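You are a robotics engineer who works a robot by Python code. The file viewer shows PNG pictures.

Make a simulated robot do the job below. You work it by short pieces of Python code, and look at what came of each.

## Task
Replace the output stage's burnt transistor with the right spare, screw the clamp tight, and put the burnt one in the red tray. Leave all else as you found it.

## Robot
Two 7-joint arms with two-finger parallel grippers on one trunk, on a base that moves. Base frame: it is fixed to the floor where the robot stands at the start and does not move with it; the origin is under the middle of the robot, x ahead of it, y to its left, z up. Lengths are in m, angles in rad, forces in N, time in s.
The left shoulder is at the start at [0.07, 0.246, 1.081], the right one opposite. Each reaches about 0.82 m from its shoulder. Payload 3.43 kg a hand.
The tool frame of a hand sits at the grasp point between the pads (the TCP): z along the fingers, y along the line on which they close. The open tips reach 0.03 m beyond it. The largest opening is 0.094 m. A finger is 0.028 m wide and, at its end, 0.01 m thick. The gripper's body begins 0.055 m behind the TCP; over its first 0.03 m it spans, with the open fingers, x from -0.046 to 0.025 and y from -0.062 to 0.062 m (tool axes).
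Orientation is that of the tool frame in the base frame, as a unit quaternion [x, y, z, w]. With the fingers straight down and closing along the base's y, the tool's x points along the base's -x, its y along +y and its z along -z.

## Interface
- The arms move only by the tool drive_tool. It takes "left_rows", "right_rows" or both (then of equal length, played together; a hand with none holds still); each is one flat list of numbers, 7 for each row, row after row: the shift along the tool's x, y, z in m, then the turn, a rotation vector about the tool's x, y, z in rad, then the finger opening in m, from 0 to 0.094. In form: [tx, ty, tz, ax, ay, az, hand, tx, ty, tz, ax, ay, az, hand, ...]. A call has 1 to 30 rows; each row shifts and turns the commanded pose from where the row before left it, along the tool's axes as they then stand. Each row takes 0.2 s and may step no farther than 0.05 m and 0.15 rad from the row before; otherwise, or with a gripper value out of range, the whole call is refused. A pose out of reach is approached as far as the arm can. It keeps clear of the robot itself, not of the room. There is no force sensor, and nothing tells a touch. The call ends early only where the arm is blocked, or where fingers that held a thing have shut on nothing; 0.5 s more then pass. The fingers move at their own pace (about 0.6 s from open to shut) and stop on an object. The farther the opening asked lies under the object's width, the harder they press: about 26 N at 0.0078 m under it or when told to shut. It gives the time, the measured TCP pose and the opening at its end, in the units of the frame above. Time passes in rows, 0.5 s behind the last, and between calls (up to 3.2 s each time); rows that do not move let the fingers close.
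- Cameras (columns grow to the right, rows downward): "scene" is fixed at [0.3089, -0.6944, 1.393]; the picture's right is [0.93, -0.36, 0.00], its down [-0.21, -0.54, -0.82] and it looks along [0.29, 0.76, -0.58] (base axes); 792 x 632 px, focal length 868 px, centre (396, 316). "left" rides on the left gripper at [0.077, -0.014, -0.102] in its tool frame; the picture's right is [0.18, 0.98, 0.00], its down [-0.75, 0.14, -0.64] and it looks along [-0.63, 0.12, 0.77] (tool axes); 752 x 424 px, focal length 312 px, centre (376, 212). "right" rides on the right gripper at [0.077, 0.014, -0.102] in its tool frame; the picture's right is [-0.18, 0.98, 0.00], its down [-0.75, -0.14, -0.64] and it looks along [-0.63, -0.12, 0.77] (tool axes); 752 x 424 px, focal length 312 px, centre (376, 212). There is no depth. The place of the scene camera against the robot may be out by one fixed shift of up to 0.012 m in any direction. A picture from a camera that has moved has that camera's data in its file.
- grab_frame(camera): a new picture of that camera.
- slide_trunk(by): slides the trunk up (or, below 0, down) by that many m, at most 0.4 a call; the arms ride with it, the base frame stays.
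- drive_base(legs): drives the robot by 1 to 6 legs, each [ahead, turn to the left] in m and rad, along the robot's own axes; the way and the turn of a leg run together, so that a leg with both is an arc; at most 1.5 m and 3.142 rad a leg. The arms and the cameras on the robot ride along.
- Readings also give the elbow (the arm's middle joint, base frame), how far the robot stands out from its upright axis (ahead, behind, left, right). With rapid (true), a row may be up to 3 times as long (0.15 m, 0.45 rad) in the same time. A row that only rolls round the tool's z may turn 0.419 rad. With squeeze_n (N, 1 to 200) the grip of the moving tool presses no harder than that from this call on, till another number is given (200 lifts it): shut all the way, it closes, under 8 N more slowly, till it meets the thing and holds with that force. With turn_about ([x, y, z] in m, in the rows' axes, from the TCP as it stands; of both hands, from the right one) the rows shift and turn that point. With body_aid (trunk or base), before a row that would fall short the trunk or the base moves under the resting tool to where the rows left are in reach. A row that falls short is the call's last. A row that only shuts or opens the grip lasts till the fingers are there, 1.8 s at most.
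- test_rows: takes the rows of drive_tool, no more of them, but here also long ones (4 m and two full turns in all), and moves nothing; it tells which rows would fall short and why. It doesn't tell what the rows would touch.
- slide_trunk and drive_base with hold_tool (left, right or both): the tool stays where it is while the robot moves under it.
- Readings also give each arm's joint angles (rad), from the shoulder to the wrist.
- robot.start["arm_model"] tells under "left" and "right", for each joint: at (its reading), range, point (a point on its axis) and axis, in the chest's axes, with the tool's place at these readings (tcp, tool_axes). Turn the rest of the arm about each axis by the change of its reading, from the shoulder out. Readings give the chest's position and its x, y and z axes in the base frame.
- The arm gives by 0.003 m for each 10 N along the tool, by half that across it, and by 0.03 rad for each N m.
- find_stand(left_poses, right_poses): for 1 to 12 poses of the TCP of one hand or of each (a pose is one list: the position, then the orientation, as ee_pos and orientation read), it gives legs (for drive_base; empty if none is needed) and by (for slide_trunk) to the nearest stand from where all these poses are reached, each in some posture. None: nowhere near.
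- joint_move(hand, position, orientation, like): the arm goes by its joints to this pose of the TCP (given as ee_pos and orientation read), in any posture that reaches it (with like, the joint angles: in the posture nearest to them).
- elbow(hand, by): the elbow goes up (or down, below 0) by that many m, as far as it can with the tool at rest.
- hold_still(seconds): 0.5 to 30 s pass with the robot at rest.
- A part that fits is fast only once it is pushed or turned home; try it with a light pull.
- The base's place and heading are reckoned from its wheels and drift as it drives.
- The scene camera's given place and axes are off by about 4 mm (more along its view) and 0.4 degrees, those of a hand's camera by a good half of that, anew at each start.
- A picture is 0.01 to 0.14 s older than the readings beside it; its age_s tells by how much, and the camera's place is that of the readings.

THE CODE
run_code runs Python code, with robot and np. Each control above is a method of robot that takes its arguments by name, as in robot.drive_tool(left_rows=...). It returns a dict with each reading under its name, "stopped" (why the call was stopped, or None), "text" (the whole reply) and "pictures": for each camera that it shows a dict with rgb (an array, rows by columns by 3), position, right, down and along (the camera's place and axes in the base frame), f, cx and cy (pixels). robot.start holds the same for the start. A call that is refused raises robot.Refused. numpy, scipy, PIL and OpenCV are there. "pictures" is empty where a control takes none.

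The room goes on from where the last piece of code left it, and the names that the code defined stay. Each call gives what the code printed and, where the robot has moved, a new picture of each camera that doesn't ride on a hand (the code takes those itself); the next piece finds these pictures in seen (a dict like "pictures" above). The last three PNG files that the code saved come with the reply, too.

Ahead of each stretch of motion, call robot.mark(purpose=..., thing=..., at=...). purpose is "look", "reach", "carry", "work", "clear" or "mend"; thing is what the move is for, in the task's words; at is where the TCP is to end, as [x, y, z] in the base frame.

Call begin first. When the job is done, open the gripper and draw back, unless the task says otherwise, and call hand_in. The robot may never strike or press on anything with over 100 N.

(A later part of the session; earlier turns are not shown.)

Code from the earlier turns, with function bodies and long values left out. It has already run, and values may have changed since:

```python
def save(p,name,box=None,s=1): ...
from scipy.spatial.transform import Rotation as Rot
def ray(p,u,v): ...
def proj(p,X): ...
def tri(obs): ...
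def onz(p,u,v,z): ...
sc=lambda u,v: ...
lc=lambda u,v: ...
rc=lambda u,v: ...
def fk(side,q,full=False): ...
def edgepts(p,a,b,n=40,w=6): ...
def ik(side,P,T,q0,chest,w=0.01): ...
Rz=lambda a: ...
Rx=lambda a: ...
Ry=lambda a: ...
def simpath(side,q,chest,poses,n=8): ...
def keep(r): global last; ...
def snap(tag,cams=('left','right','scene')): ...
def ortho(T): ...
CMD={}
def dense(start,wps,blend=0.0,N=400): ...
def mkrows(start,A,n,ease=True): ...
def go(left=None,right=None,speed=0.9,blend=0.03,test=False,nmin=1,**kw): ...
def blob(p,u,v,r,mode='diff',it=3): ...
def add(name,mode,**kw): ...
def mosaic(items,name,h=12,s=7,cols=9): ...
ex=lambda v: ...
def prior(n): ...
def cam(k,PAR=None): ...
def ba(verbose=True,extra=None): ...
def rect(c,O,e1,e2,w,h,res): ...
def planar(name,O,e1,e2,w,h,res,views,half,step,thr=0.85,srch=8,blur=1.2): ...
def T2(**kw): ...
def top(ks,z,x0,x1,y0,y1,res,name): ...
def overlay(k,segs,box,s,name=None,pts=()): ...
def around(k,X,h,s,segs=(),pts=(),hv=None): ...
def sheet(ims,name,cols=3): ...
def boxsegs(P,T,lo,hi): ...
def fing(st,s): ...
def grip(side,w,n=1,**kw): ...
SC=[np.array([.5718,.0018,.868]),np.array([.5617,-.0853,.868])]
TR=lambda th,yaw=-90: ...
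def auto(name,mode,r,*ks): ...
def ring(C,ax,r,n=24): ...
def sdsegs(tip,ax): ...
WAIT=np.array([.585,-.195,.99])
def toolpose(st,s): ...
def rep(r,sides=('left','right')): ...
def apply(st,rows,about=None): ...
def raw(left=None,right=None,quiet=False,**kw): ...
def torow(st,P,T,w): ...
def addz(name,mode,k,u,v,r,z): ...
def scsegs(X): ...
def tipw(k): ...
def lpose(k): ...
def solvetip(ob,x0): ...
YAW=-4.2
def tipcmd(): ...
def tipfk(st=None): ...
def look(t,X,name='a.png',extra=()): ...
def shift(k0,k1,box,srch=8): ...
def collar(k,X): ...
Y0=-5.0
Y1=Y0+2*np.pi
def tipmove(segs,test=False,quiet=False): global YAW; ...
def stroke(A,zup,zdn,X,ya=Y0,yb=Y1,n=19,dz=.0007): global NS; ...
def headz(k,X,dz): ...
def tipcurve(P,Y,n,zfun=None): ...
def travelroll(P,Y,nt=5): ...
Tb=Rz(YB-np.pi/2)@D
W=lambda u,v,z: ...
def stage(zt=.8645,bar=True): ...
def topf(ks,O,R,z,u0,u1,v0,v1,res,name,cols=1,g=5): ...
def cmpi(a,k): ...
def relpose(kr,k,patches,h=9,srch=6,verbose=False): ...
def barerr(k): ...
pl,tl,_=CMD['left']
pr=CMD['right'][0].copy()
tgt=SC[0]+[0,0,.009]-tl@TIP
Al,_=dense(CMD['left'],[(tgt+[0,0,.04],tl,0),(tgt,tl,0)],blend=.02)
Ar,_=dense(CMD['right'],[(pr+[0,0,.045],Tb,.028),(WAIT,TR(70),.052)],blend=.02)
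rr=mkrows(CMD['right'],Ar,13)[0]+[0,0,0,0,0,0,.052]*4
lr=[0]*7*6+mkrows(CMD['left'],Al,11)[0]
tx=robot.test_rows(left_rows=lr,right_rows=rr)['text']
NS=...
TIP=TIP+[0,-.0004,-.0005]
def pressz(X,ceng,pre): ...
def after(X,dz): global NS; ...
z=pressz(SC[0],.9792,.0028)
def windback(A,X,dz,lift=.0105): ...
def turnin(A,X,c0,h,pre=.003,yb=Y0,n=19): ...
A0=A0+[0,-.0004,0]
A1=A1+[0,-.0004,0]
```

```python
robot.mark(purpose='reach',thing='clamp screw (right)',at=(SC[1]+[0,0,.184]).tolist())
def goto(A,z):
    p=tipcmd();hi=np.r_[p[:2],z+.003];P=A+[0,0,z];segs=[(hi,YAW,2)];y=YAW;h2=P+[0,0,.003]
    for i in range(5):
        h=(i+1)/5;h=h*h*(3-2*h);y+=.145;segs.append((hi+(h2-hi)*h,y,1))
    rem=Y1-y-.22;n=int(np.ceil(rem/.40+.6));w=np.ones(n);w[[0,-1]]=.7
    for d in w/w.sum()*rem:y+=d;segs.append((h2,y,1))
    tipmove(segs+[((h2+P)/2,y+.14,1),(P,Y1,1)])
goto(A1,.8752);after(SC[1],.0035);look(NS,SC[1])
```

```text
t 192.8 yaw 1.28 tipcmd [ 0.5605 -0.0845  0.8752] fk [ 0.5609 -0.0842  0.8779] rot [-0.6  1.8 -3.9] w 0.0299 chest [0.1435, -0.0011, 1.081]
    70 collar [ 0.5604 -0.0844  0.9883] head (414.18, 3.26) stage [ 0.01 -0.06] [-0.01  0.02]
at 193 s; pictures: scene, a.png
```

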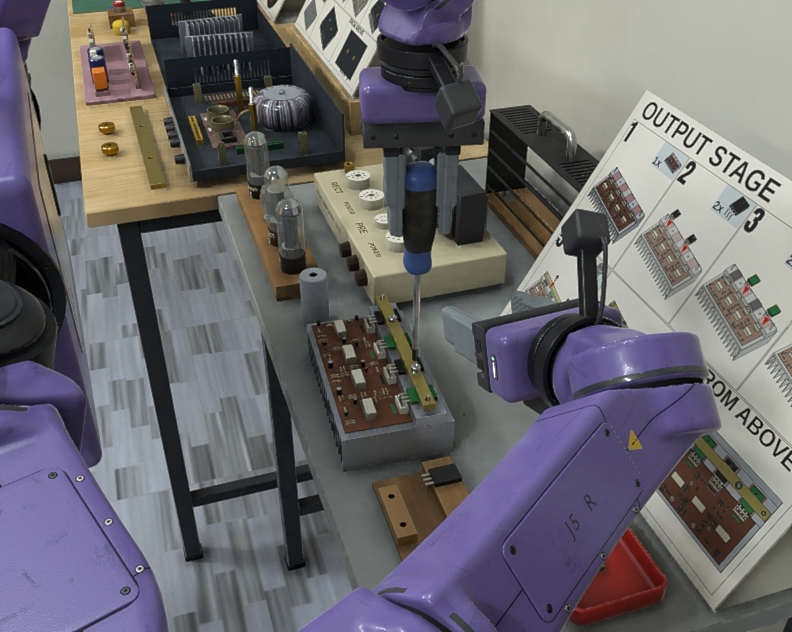

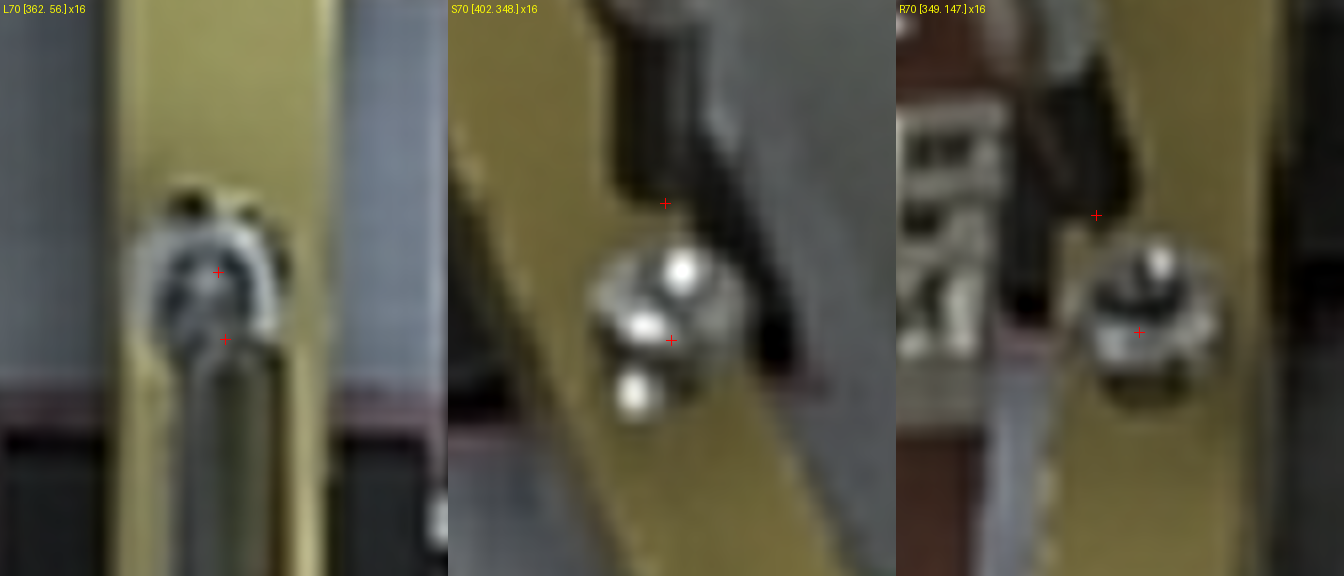

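```python
A1=A1+[.0008,-.0001,0]
robot.mark(purpose='work',thing='clamp screw (right), screw in',at=(SC[1]+[0,0,.174]).tolist())
z=pressz(SC[1],.9790,.0028)
tipmove([(A1+[0,0,z+.006],Y1,1),(A1+[0,0,z],Y1,2),(A1+[0,0,z-.0007],Y0,21)])
after(SC[1],.0028);look(NS,SC[1],'b.png')
if headz('S%d'%NS,SC[1],.0028)[1]<2.8:
    windback(A1,SC[1],.0022,.0095);turnin(A1,SC[1],.9762,.0022,.0026)
    windback(A1,SC[1],.0014,.0095);turnin(A1,SC[1],.9762,.0014,.0026)
    look(NS,SC[1])
```

```text
t 198.2 yaw -5.00 tipcmd [ 0.5613 -0.0846  0.8624] fk [ 0.562  -0.0835  0.8688] rot [-0.5 -6.3 -1.5] w 0.0299 chest [0.1419, 0.0003, 1.0807]
    71 collar [ 0.5608 -0.0846  0.9785] head (414.39, 2.29) stage [-0.01 -0.  ] [-0.05  0.06]
t 202.8 yaw 1.28 tipcmd [ 0.5613 -0.0846  0.8719] fk [ 0.5609 -0.0829  0.874 ] rot [-2.2 -4.9 -6.3] w 0.0299 chest [0.1424, 0.0002, 1.081]
    72 collar [ 0.5604 -0.0845  0.9847] head (414.41, 2.29) stage [ 0.01 -0.02] [-0.    0.07]
t 207.4 yaw -5.00 tipcmd [ 0.5613 -0.0846  0.8623] fk [ 0.5609 -0.0848  0.8677] rot [  3.2 -10.9   1. ] w 0.0299 chest [0.1417, -0.0007, 1.0817]
    73 collar [ 0.5603 -0.0844  0.9772] head (414.4, 1.46) stage [-0.01 -0.01] [-0.05  0.04]
t 212.0 yaw 1.28 tipcmd [ 0.5613 -0.0846  0.8718] fk [ 0.5608 -0.0853  0.8751] rot [-2.5  2.2 -5.9] w 0.0299 chest [0.1421, -0.0006, 1.0808]
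    74 collar [ 0.5615 -0.0849  0.9855] head (414.44, 1.47) stage [ 0.   -0.03] [-0.    0.07]
t 216.8 yaw -5.00 tipcmd [ 0.5613 -0.0846  0.8605] fk [ 0.5619 -0.0849  0.8675] rot [-1.4 -7.2  3.6] w 0.0299 chest [0.1421, -0.001, 1.0824]
    75 collar [ 0.5606 -0.0846  0.9766] head (414.11, 0.94) stage [-0.   -0.02] [-0.05  0.04]
at 217 s; pictures: scene, b.png, a.png
```

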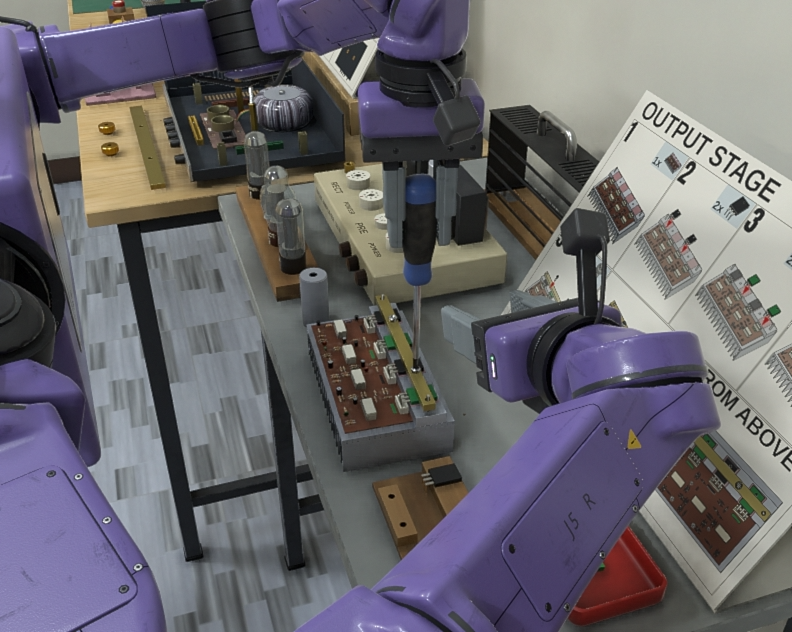

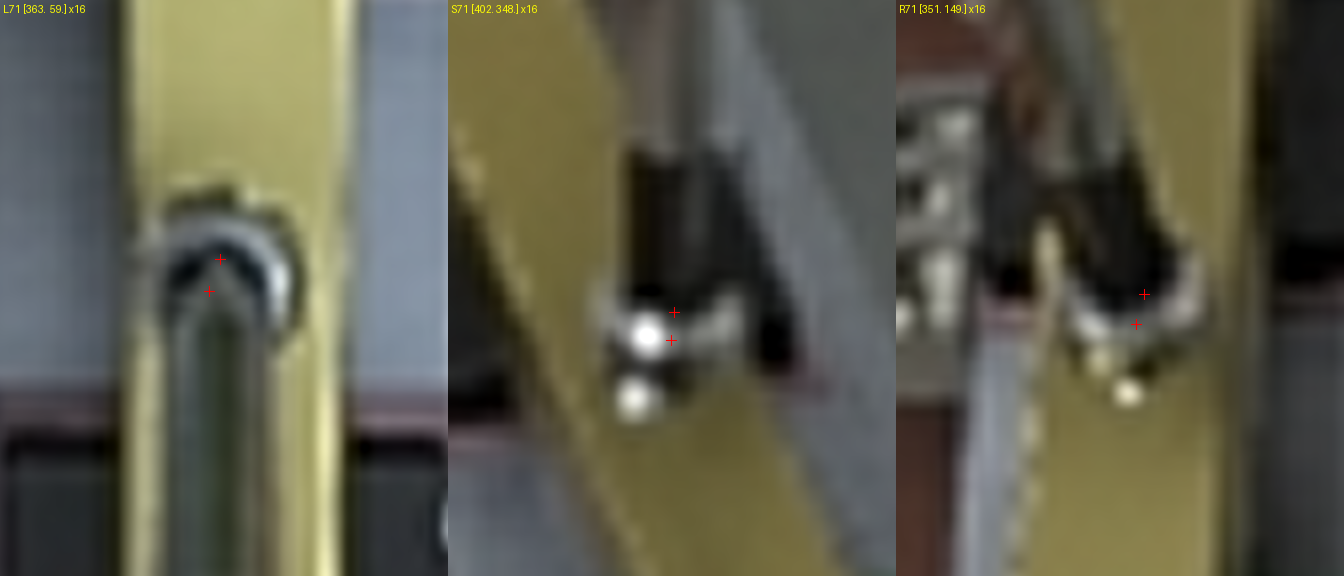

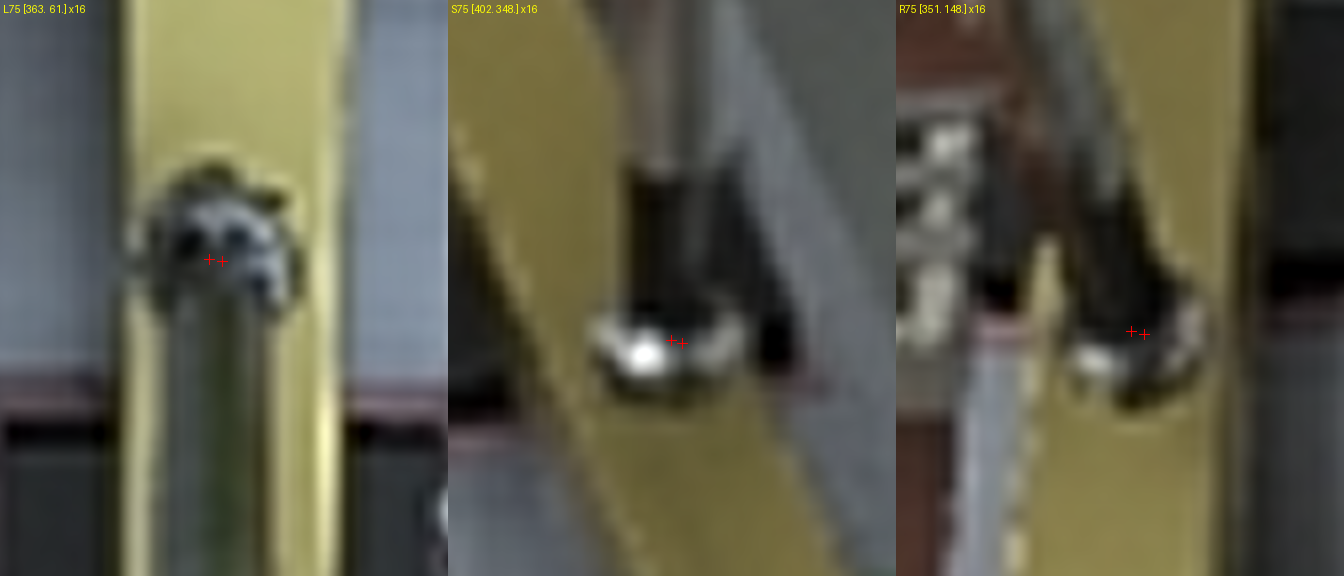

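```python
print('stage since start',[shift('S0',k,(335,395,395,450))[:2].round(2) for k in('S31','S64')],[shift('S0',k,(310,318,362,365))[:2].round(2) for k in('S31','S64')])
windback(A1,SC[1],.0008,.0105);turnin(A1,SC[1],.9762,.0007,.003,yb=Y1-4.2,n=14)
look(NS,SC[1]);rep(last,['left'])
```

```text
stage since start [array([ 0.13, -0.07]), array([-0.24,  0.05])] [array([ 0.15, -0.06]), array([-0.  , -0.09])]
t 221.3 yaw 1.28 tipcmd [ 0.5613 -0.0846  0.871 ] fk [ 0.5608 -0.0845  0.8754] rot [-5.6 -5.4 -4.7] w 0.0299 chest [0.1417, -0.0017, 1.0807]
    76 collar [ 0.5598 -0.0842  0.9858] head (414.31, 1.14) stage [ 0.03 -0.03] [-0.    0.07]
t 225.0 yaw -2.92 tipcmd [ 0.5613 -0.0846  0.8586] fk [ 0.5616 -0.0866  0.8661] rot [-9.7 -6.4  3.9] w 0.0298 chest [0.1413, -0.0017, 1.0805]
    77 collar [ 0.5595 -0.0841  0.9779] head (414.32, -0.17) stage [-0.   -0.02] [-0.05  0.05]
t 225.0 stopped None chest [0.1413, -0.0017, 1.0805] [ 0.2 -0.4 -0.5]
  left cmd [ 0.5622 -0.0831  1.0341] ee-cmd [-0.6  0.1  7.1] fk-cmd [-0.9 -0.3  7.6] rot [-9.7 -6.4  3.9] w 0.0298 q [1.836, 0.084, 1.721, 1.485, -0.559, -2.178, -0.705]
at 225 s; pictures: scene, a.png
```

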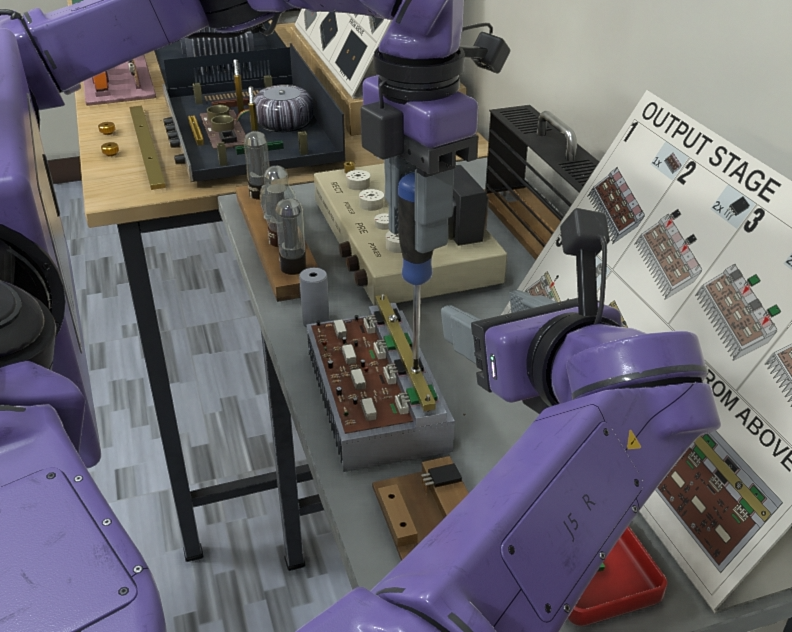

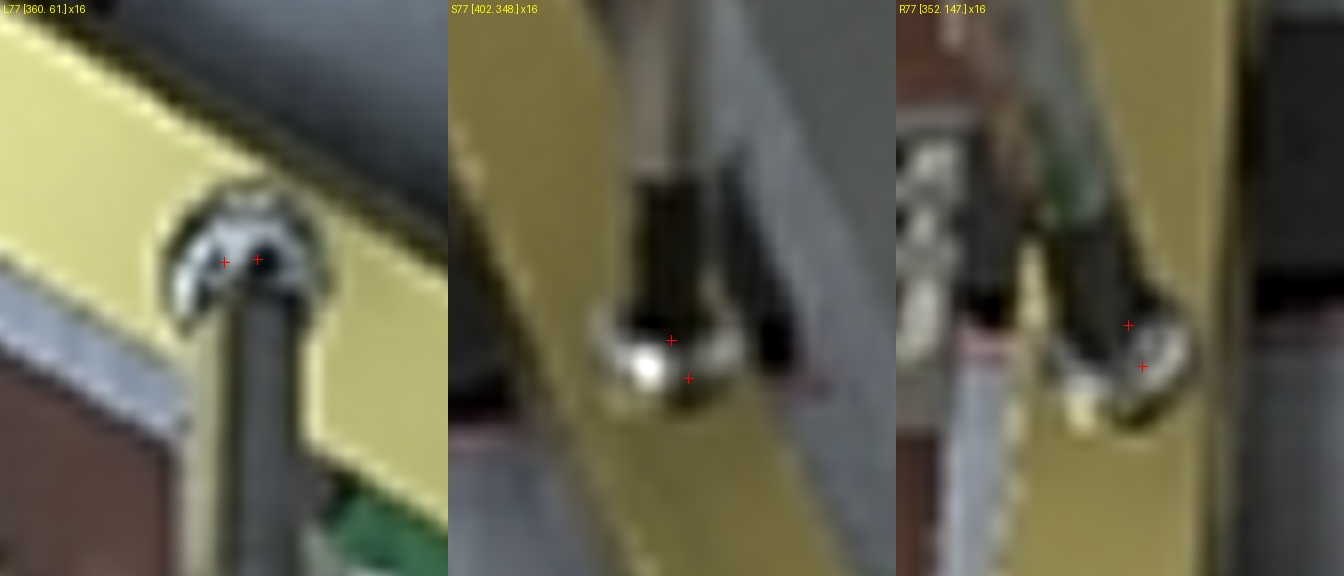

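```python
def lag():
    P,T=toolpose(last,'left');return Rot.from_matrix(T@CMD['left'][1].T).as_rotvec()[2]*1e3
def stagemove(k0):
    k='S%d'%NS;return max(np.abs(shift(k0,k,(335,395,395,450))[:2]).max(),np.abs(shift(k0,k,(310,318,362,365))[:2]).max())
def feel(X,step=.28,ymin=-5.55,base=None,thr=7):
    base=lag() if base is None else base;w0=last['left_width'];k0='S%d'%NS;z0=tipfk()[2]
    while YAW-step>=ymin:
        tipmove([(tipcmd(),YAW-step,2)]);after(X,0)
        if lag()-base>thr or abs(last['left_width']-w0)>.00035 or stagemove(k0)>.3:print('STOP',lag()-base);break
feel(SC[1],ymin=-4.4)
look(NS,SC[1])
```

```text
t 225.9 yaw -3.20 tipcmd [ 0.5613 -0.0846  0.8586] fk [ 0.562  -0.0862  0.8667] rot [-4.9 -1.  -4.4] w 0.0299 chest [0.1419, -0.0016, 1.0805]
    78 collar [ 0.5608 -0.0846  0.978 ] head (414.32, -0.17) stage [-0.01 -0.02] [-0.06  0.05]
t 226.8 yaw -3.48 tipcmd [ 0.5613 -0.0846  0.8586] fk [ 0.5615 -0.087   0.8669] rot [-5.9 -6.4 -1.9] w 0.0299 chest [0.142, -0.0021, 1.0823]
    79 collar [ 0.5605 -0.0845  0.9776] head (414.33, -0.17) stage [-0.   -0.01] [-0.05  0.03]
t 227.9 yaw -3.76 tipcmd [ 0.5613 -0.0846  0.8586] fk [ 0.5605 -0.0871  0.8671] rot [-5.2 -3.6 -4.2] w 0.0299 chest [0.1423, -0.0022, 1.0822]
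    80 collar [ 0.5605 -0.0845  0.977 ] head (414.32, -0.17) stage [-0.01 -0.02] [-0.05  0.04]
t 229.0 yaw -4.04 tipcmd [ 0.5613 -0.0846  0.8586] fk [ 0.56   -0.0851  0.8676] rot [-9.2 -1.8 -0.4] w 0.0299 chest [0.1412, -0.0002, 1.0808]
    81 collar [ 0.5602 -0.0844  0.9773] head (414.3, -0.1) stage [-0.01 -0.02] [-0.05  0.05]
t 230.0 yaw -4.32 tipcmd [ 0.5613 -0.0846  0.8586] fk [ 0.5602 -0.0844  0.867 ] rot [ 0.6 -6.5 -3.2] w 0.0299 chest [0.1411, -0.0002, 1.081]
    82 collar [ 0.5601 -0.0843  0.9763] head (414.33, -0.18) stage [-0.01 -0.02] [-0.05  0.05]
at 230 s; pictures: scene, a.png
```

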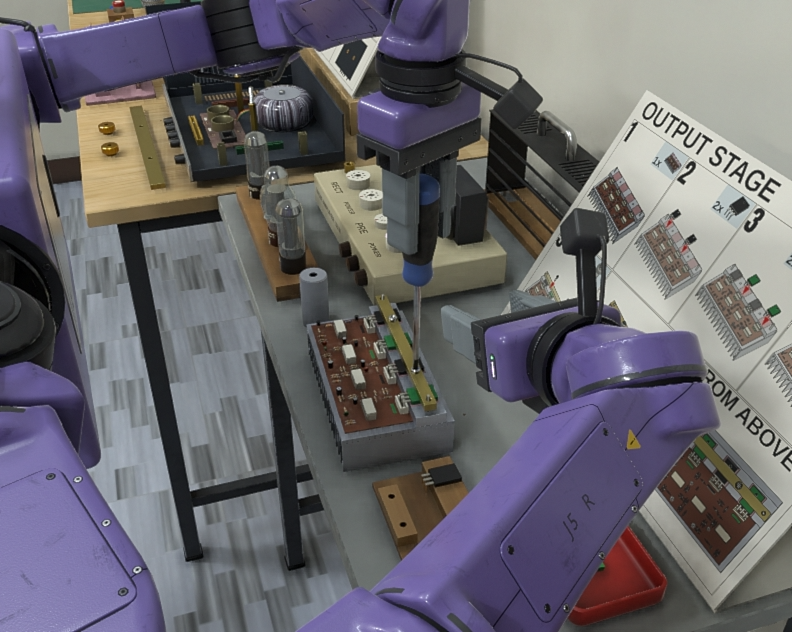

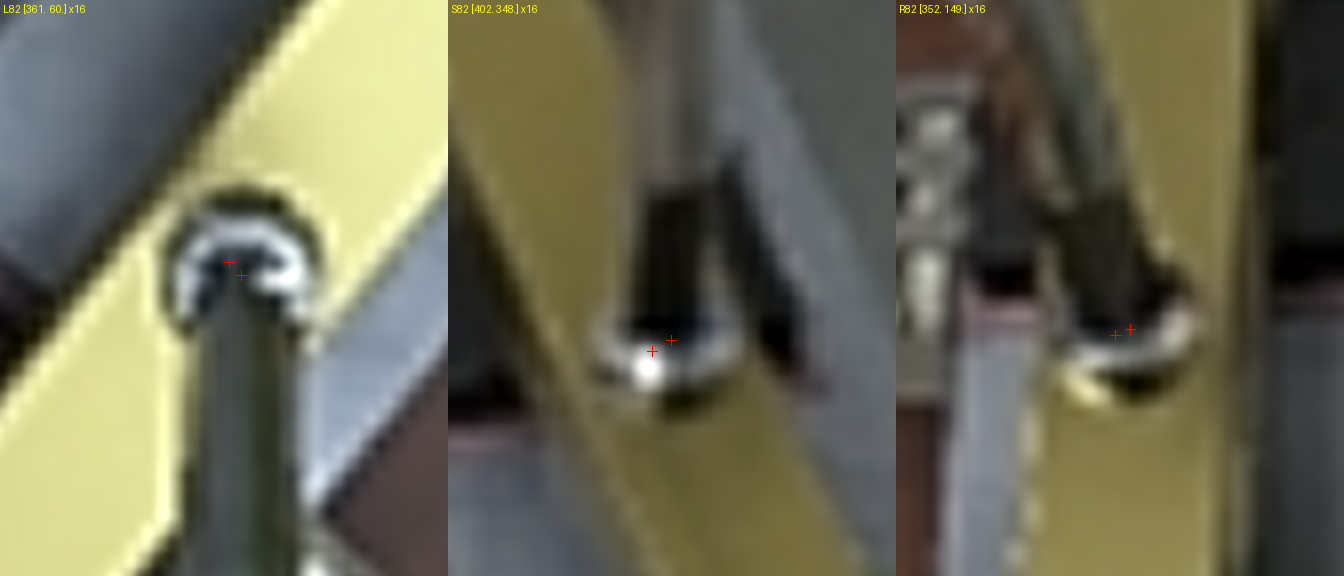

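```python
def recess(ts,name,c='L',X=None):
    sheet([overlay('L%d'%t,[],np.array([367,67,385,85]),14) if c=='L' else around(c+str(t),X,9,14) for t in ts],name,6)
ts=[22,23,25,29,71,72,73,74,75,76,77,78,79,80,81,82]
recess(ts,'a.png');recess(ts,'b.png','S',SC[1]+[0,0,.002]);recess(ts,'c.png','R',SC[1])
```

```text
at 230 s; pictures: a.png, b.png, c.png
```

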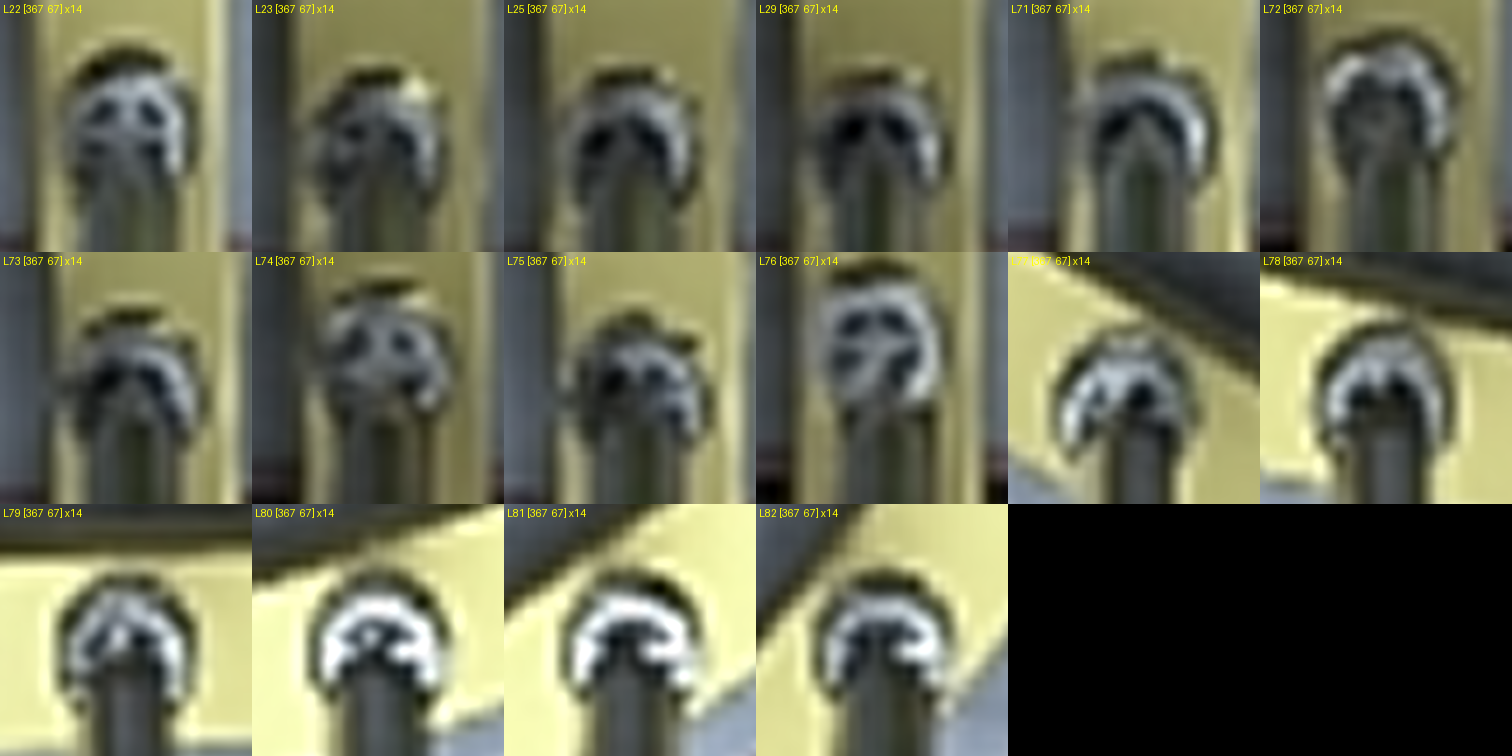

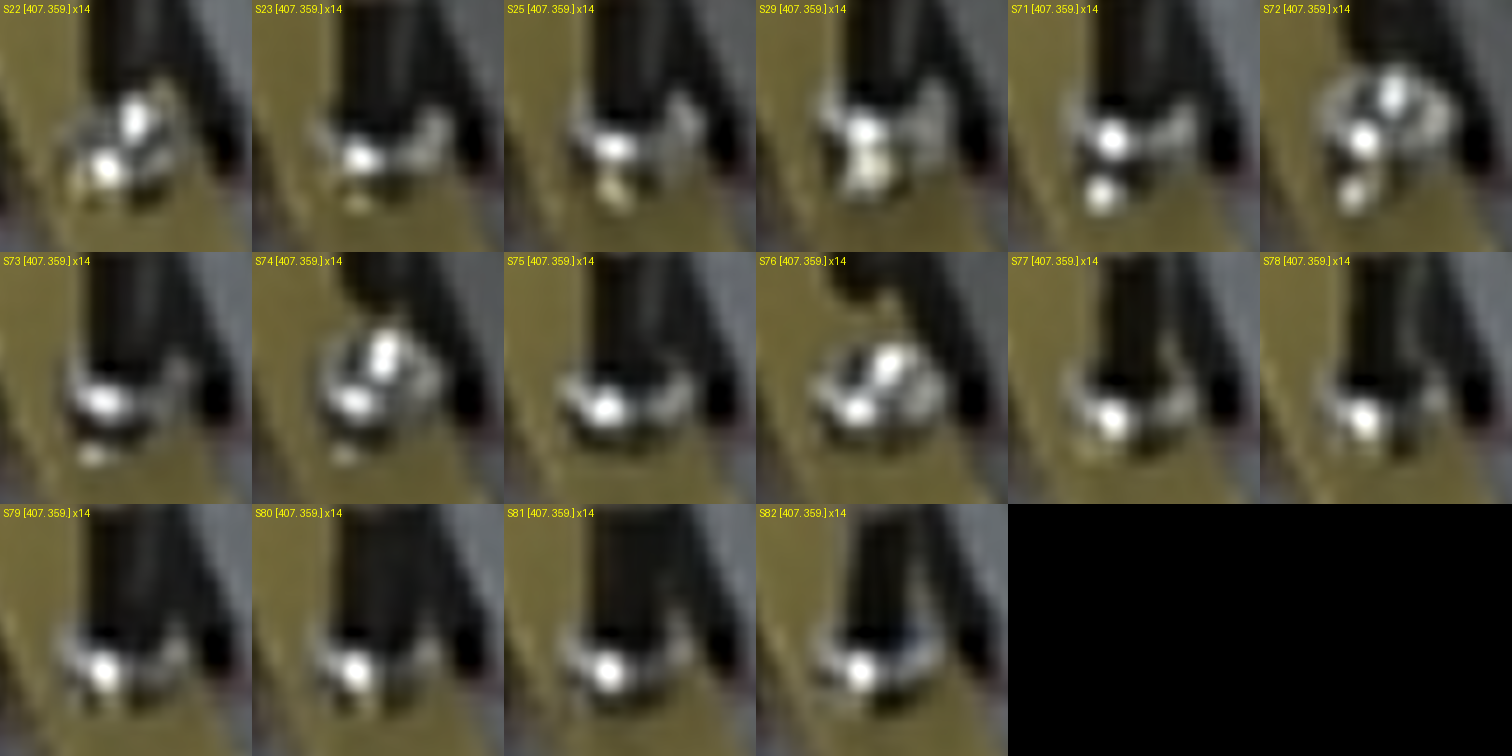

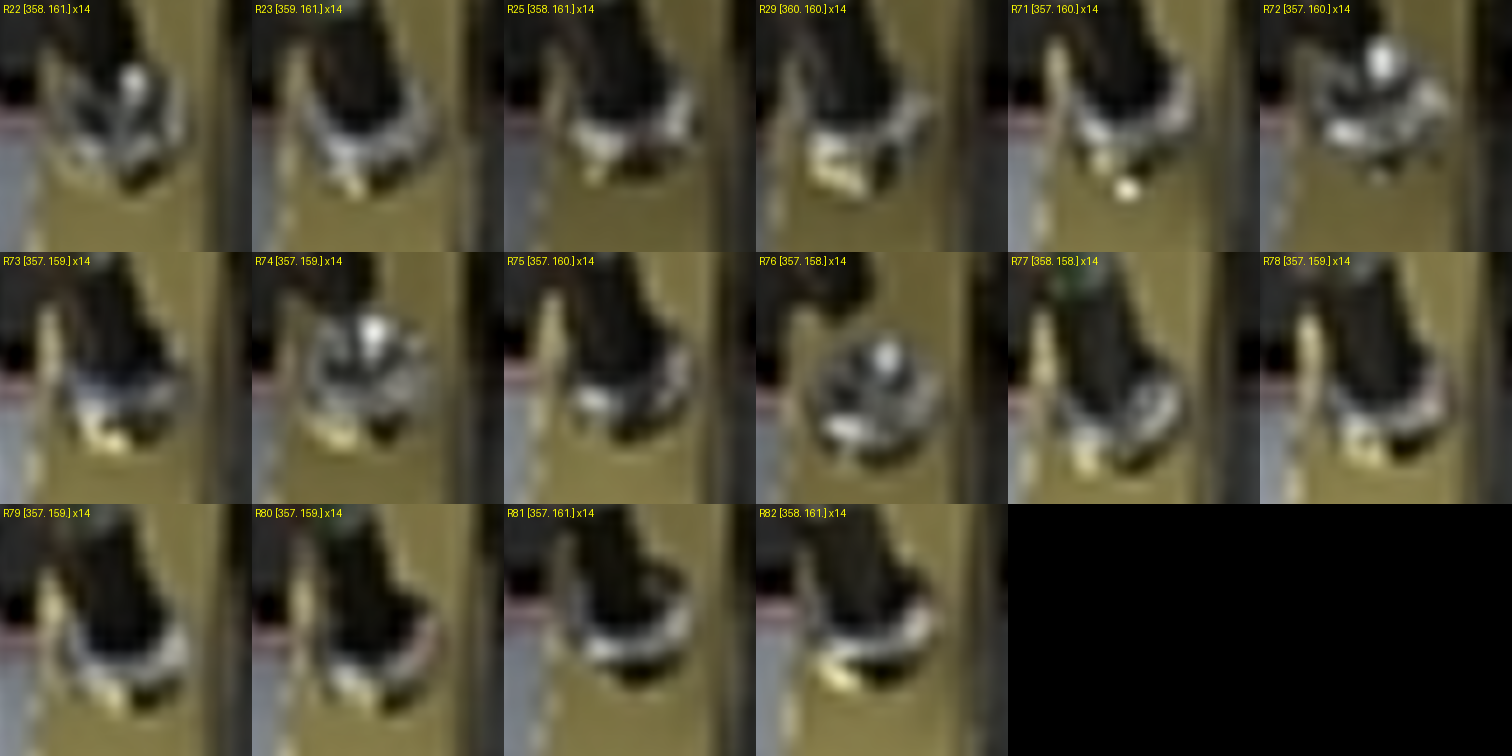

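```python
feel(SC[1],step=.25,ymin=-5.6,base=-2,thr=8)
recess(range(82,NS+1),'a.png');recess(range(82,NS+1),'b.png','S',SC[1]+[0,0,.002]);rep(last,['left'])
```

```text
t 230.9 yaw -4.57 tipcmd [ 0.5613 -0.0846  0.8586] fk [ 0.5608 -0.084   0.8663] rot [-6.9 -0.9  2.6] w 0.0299 chest [0.142, 0.0004, 1.0812]
    83 collar [ 0.5604 -0.0844  0.9769] head (414.38, -0.11) stage [-0.01 -0.03] [-0.05  0.05]
t 231.8 yaw -4.82 tipcmd [ 0.5613 -0.0846  0.8586] fk [ 0.561  -0.0837  0.8661] rot [-1.5  1.3 -1. ] w 0.0299 chest [0.1423, 0.0003, 1.081]
    84 collar [ 0.5611 -0.0848  0.9763] head (414.49, -0.3) stage [-0.01 -0.02] [-0.05  0.05]
t 232.6 yaw -5.07 tipcmd [ 0.5613 -0.0846  0.8586] fk [ 0.5609 -0.0835  0.8659] rot [ 3.9 -1.4  0.2] w 0.0299 chest [0.1421, 0.0003, 1.081]
    85 collar [ 0.561  -0.0847  0.9755] head (414.47, -0.29) stage [-0.01 -0.02] [-0.05  0.05]
t 233.5 yaw -5.32 tipcmd [ 0.5613 -0.0846  0.8586] fk [ 0.5617 -0.0836  0.8665] rot [ 3.5 -5.3  3.6] w 0.0299 chest [0.1422, 0.0005, 1.081]
    86 collar [ 0.5604 -0.0845  0.975 ] head (414.39, -0.21) stage [-0.01 -0.01] [-0.05  0.05]
t 234.5 yaw -5.57 tipcmd [ 0.5613 -0.0846  0.8586] fk [ 0.5595 -0.0861  0.8669] rot [-3.5 -0.7  5.8] w 0.0299 chest [0.1407, -0.0018, 1.0818]
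    87 collar [ 0.5597 -0.0841  0.9755] head (414.42, -0.19) stage [-0.01 -0.01] [-0.05  0.03]
t 234.5 stopped None chest [0.1407, -0.0018, 1.0818] [-0.1 -0.2 -0.5]
  left cmd [ 0.5613 -0.0864  1.0341] ee-cmd [-0.9  1.2  6.7] fk-cmd [-1.9 -0.8  8.4] rot [-3.5 -0.7  5.8] w 0.0299 q [1.538, -0.028, 2.037, 1.47, -0.469, -2.745, -2.902]
at 235 s; pictures: scene, a.png, b.png
```

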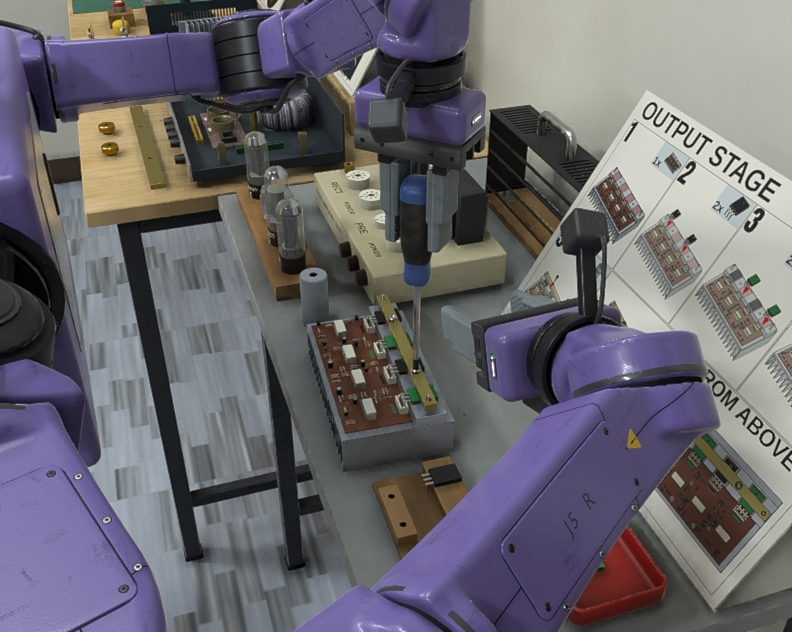

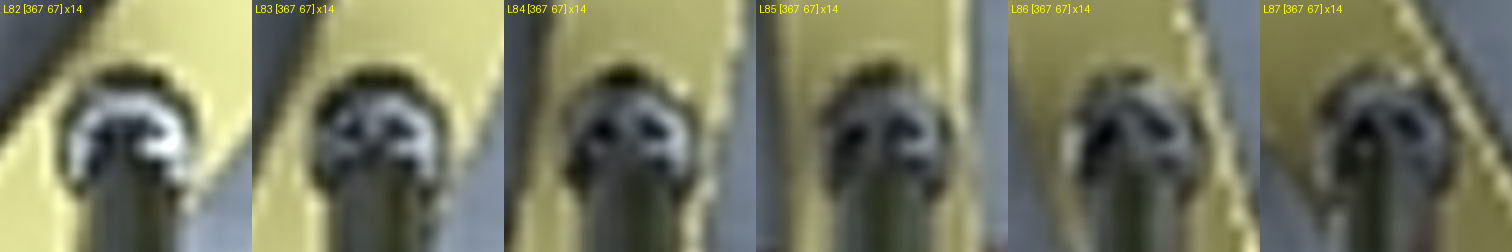

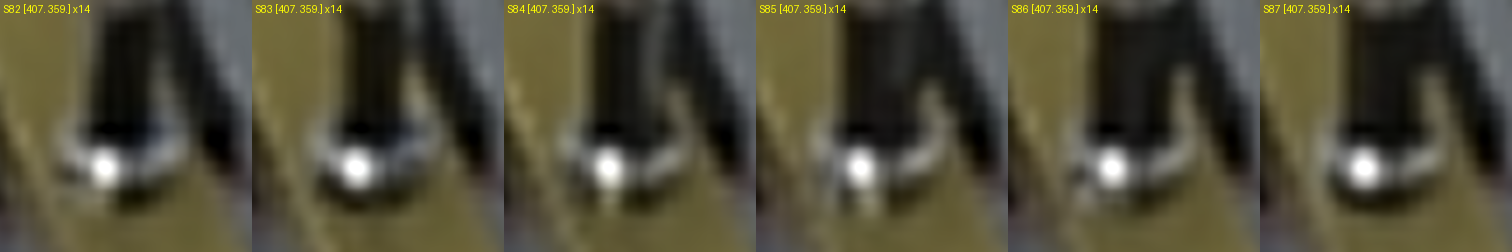

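```python
zp=tipcmd()[2]
tipmove([(A1+[0,0,zp+.011],YAW,2)]);after(SC[1],0);rep(last,['left'])
tipmove([(A1+[0,0,zp+.011],YAW+np.pi,10)]);after(SC[1],0);rep(last,['left'])
recess(range(87,NS+1),'b.png');look(NS,SC[1])
```

```text
t 235.5 yaw -5.57 tipcmd [ 0.5613 -0.0846  0.8696] fk [ 0.5599 -0.0863  0.8748] rot [-0.9 -2.7 -1.6] w 0.0299 chest [0.141, -0.002, 1.0818]
    88 collar [ 0.5599 -0.0842  0.9836] head (413.68, -0.16) stage [-0.64 -0.28] [-0.35 -0.12]
t 235.5 stopped None chest [0.141, -0.002, 1.0818] [ 0.2  0.1 -0.5]
  left cmd [ 0.5613 -0.0864  1.0451] ee-cmd [-1.3 -0.4  4.2] fk-cmd [-1.9 -1.6  5.2] rot [-0.9 -2.7 -1.6] w 0.0299 q [1.566, -0.031, 2.033, 1.456, -0.447, -2.745, -2.909]
t 238.2 yaw -2.43 tipcmd [ 0.5613 -0.0846  0.8696] fk [ 0.562  -0.0859  0.8745] rot [-2.2  0.2  0.4] w 0.0299 chest [0.1429, -0.0018, 1.0809]
    89 collar [ 0.5599 -0.0842  0.9852] head (413.64, -0.24) stage [-0.65 -0.28] [-0.34 -0.11]
t 238.2 stopped None chest [0.1429, -0.0018, 1.0809] [ 0.2  0.3 -0.5]
  left cmd [ 0.5614 -0.0828  1.0451] ee-cmd [-0.   0.3  4. ] fk-cmd [ 0.7 -0.9  5. ] rot [-2.2  0.2  0.4] w 0.0299 q [2.192, 0.065, 1.363, 1.464, -0.367, -1.813, -0.546]
at 238 s; pictures: scene, b.png, a.png
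```

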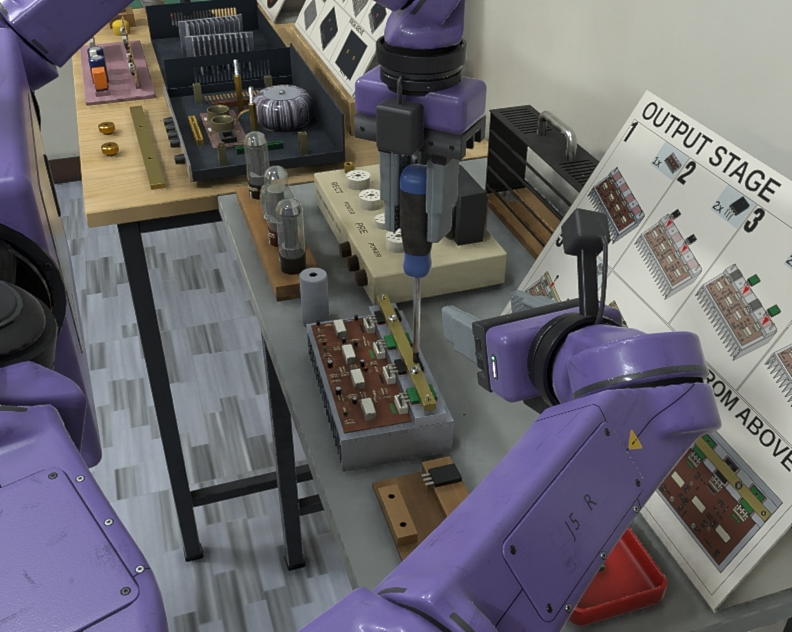

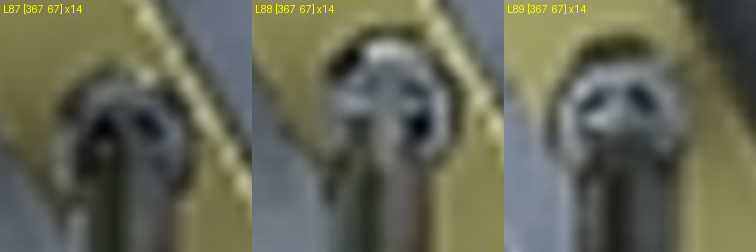

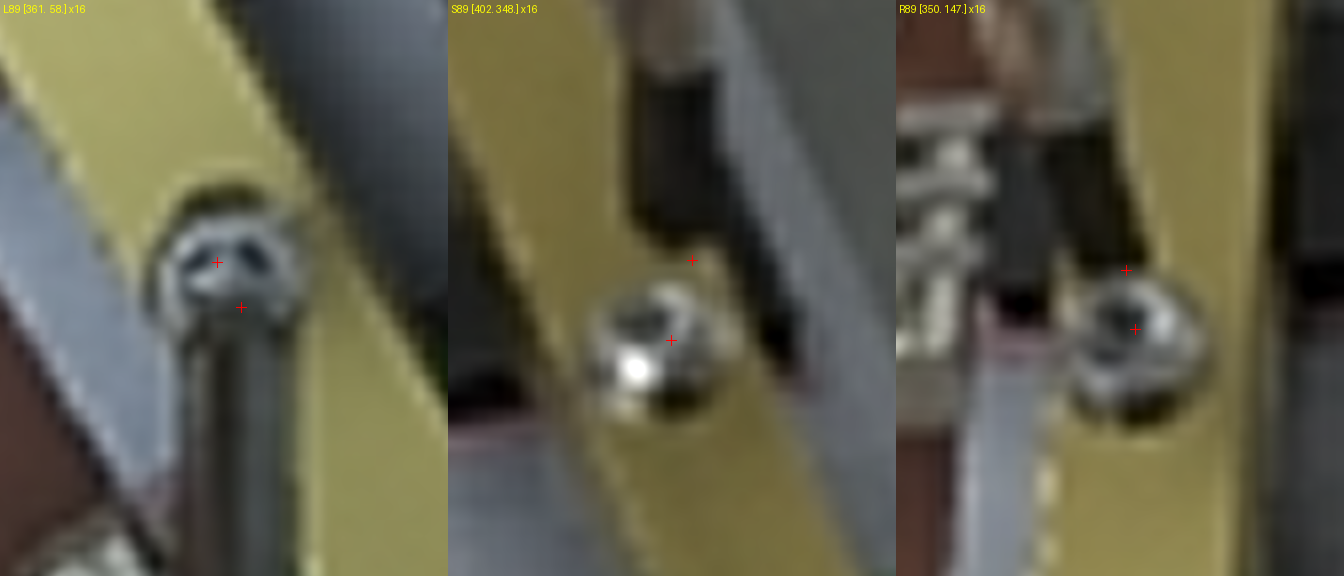

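```python
SC[1]=SC[1]+[-.0009,.0005,0];A1=A1+[-.0009,0,0]
zp=.8696-(.8745-.8662)-.0045
tipmove([(A1+[0,0,zp+.007],YAW,1),(A1+[0,0,zp],YAW,2)]);after(SC[1],0);n0=NS
feel(SC[1],step=.1,ymin=YAW-.45,base=0,thr=13)
recess(range(n0,NS+1),'a.png');recess(range(n0,NS+1),'b.png','S',SC[1]+[0,0,.004]);rep(last,['left'])
```

```text
t 239.2 yaw -2.43 tipcmd [ 0.5604 -0.0846  0.8568] fk [ 0.5603 -0.0844  0.865 ] rot [-3.7 -8.4 -2.4] w 0.0299 chest [0.1412, -0.0001, 1.08]
    90 collar [ 0.5585 -0.0836  0.9769] head (413.67, -0.49) stage [-0.63 -0.23] [-0.34 -0.07]
t 240.0 yaw -2.53 tipcmd [ 0.5604 -0.0846  0.8568] fk [ 0.5603 -0.0849  0.8653] rot [-3.1 -6.3 10.6] w 0.0299 chest [0.1414, -0.0001, 1.0798]
    91 collar [ 0.5586 -0.0836  0.9767] head (413.76, -0.37) stage [-0.62 -0.24] [-0.34 -0.07]
t 240.9 yaw -2.63 tipcmd [ 0.5604 -0.0846  0.8568] fk [ 0.5601 -0.0844  0.8646] rot [-1.2 -6.4  7.4] w 0.0299 chest [0.1413, -0.0, 1.0798]
    92 collar [ 0.5584 -0.0835  0.9766] head (413.73, -0.67) stage [-0.64 -0.24] [-0.34 -0.08]
t 241.8 yaw -2.73 tipcmd [ 0.5604 -0.0846  0.8568] fk [ 0.5597 -0.085   0.8654] rot [-0.2 -8.8  8.4] w 0.0299 chest [0.1412, -0.0, 1.0798]
    93 collar [ 0.5584 -0.0835  0.9766] head (413.69, -0.48) stage [-0.63 -0.24] [-0.34 -0.08]
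t 243.0 yaw -2.83 tipcmd [ 0.5604 -0.0846  0.8568] fk [ 0.5601 -0.0848  0.8656] rot [-0.5 -2.8  9.5] w 0.0299 chest [0.1413, -0.0001, 1.0798]
    94 collar [ 0.559  -0.0837  0.9767] head (413.77, -0.38) stage [-0.63 -0.24] [-0.33 -0.07]
t 243.0 stopped None chest [0.1413, -0.0001, 1.0798] [-0.  -0.6 -0.5]
  left cmd [ 0.5612 -0.083   1.0323] ee-cmd [-0.3 -0.5  7.6] fk-cmd [-0.8 -0.1  8.8] rot [-0.5 -2.8  9.5] w 0.0299 q [2.096, 0.077, 1.447, 1.475, -0.443, -1.881, -0.855]
at 243 s; pictures: scene, a.png, b.png
```

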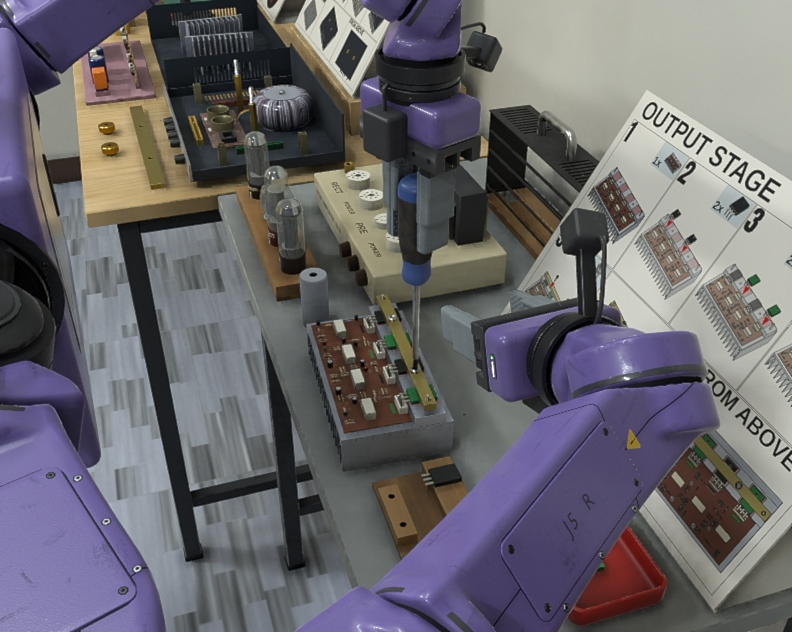

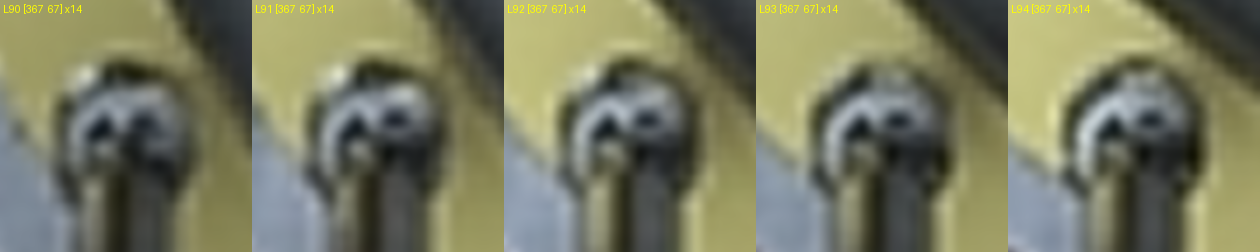

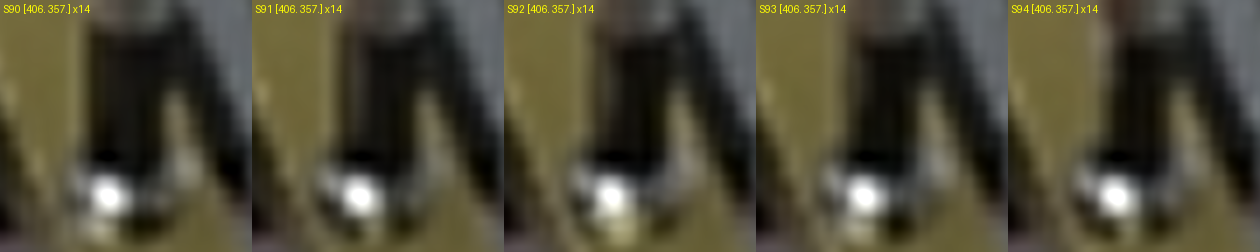

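```python
n0=NS
feel(SC[1],step=.13,ymin=YAW-.42,base=0,thr=15)
recess(range(n0,NS+1),'a.png');recess(range(n0,NS+1),'b.png','S',SC[1]+[0,0,.004]);rep(last,['left'])
for t in range(90,NS+1):print(t,shift('L89','L%d'%t,(352,108,400,135))[:2].round(2),shift('L89','L%d'%t,(352,180,405,200))[:2].round(2))
```

```text
t 244.0 yaw -2.96 tipcmd [ 0.5604 -0.0846  0.8568] fk [ 0.5597 -0.0851  0.8653] rot [-6.3 -4.6  9.6] w 0.0299 chest [0.1413, -0.0002, 1.0798]
    95 collar [ 0.5589 -0.0837  0.9773] head (413.73, -0.69) stage [-0.63 -0.24] [-0.34 -0.07]
t 244.8 yaw -3.09 tipcmd [ 0.5604 -0.0846  0.8568] fk [ 0.5606 -0.0853  0.8661] rot [ 0.5 -6.2  8.4] w 0.0299 chest [0.1419, -0.0009, 1.0802]
    96 collar [ 0.5593 -0.0839  0.977 ] head (413.67, -0.49) stage [-0.63 -0.25] [-0.34 -0.07]
t 245.8 yaw -3.22 tipcmd [ 0.5604 -0.0846  0.8568] fk [ 0.5601 -0.0858  0.8661] rot [-1.3 -6.7 14.4] w 0.0299 chest [0.1421, -0.001, 1.0802]
    97 collar [ 0.5592 -0.0838  0.9768] head (413.76, -0.39) stage [-0.64 -0.25] [-0.34 -0.07]
t 245.8 stopped None chest [0.1421, -0.001, 1.0802] [-0.1 -0.5 -0.5]
  left cmd [ 0.5617 -0.0834  1.0323] ee-cmd [-2.5 -0.8  9.1] fk-cmd [-1.5 -1.   9.3] rot [-1.3 -6.7 14.4] w 0.0299 q [2.012, 0.084, 1.538, 1.48, -0.492, -1.972, -1.155]
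90 [0.22 1.35] [-0.15  0.02]
91 [1.79 0.85] [-0.19  0.07]
92 [ 2.01 -0.72] [-0.2   0.08]
93 [ 0.59 -0.18] [-0.44  0.08]
94 [-0.04  0.32] [-0.71  0.  ]
95 [-2.25 -5.71] [-0.95  0.01]
96 [-1.48  0.01] [-1.29  0.01]
97 [0.17 0.73] [-1.5  -0.09]
at 246 s; pictures: scene, a.png, b.png
```

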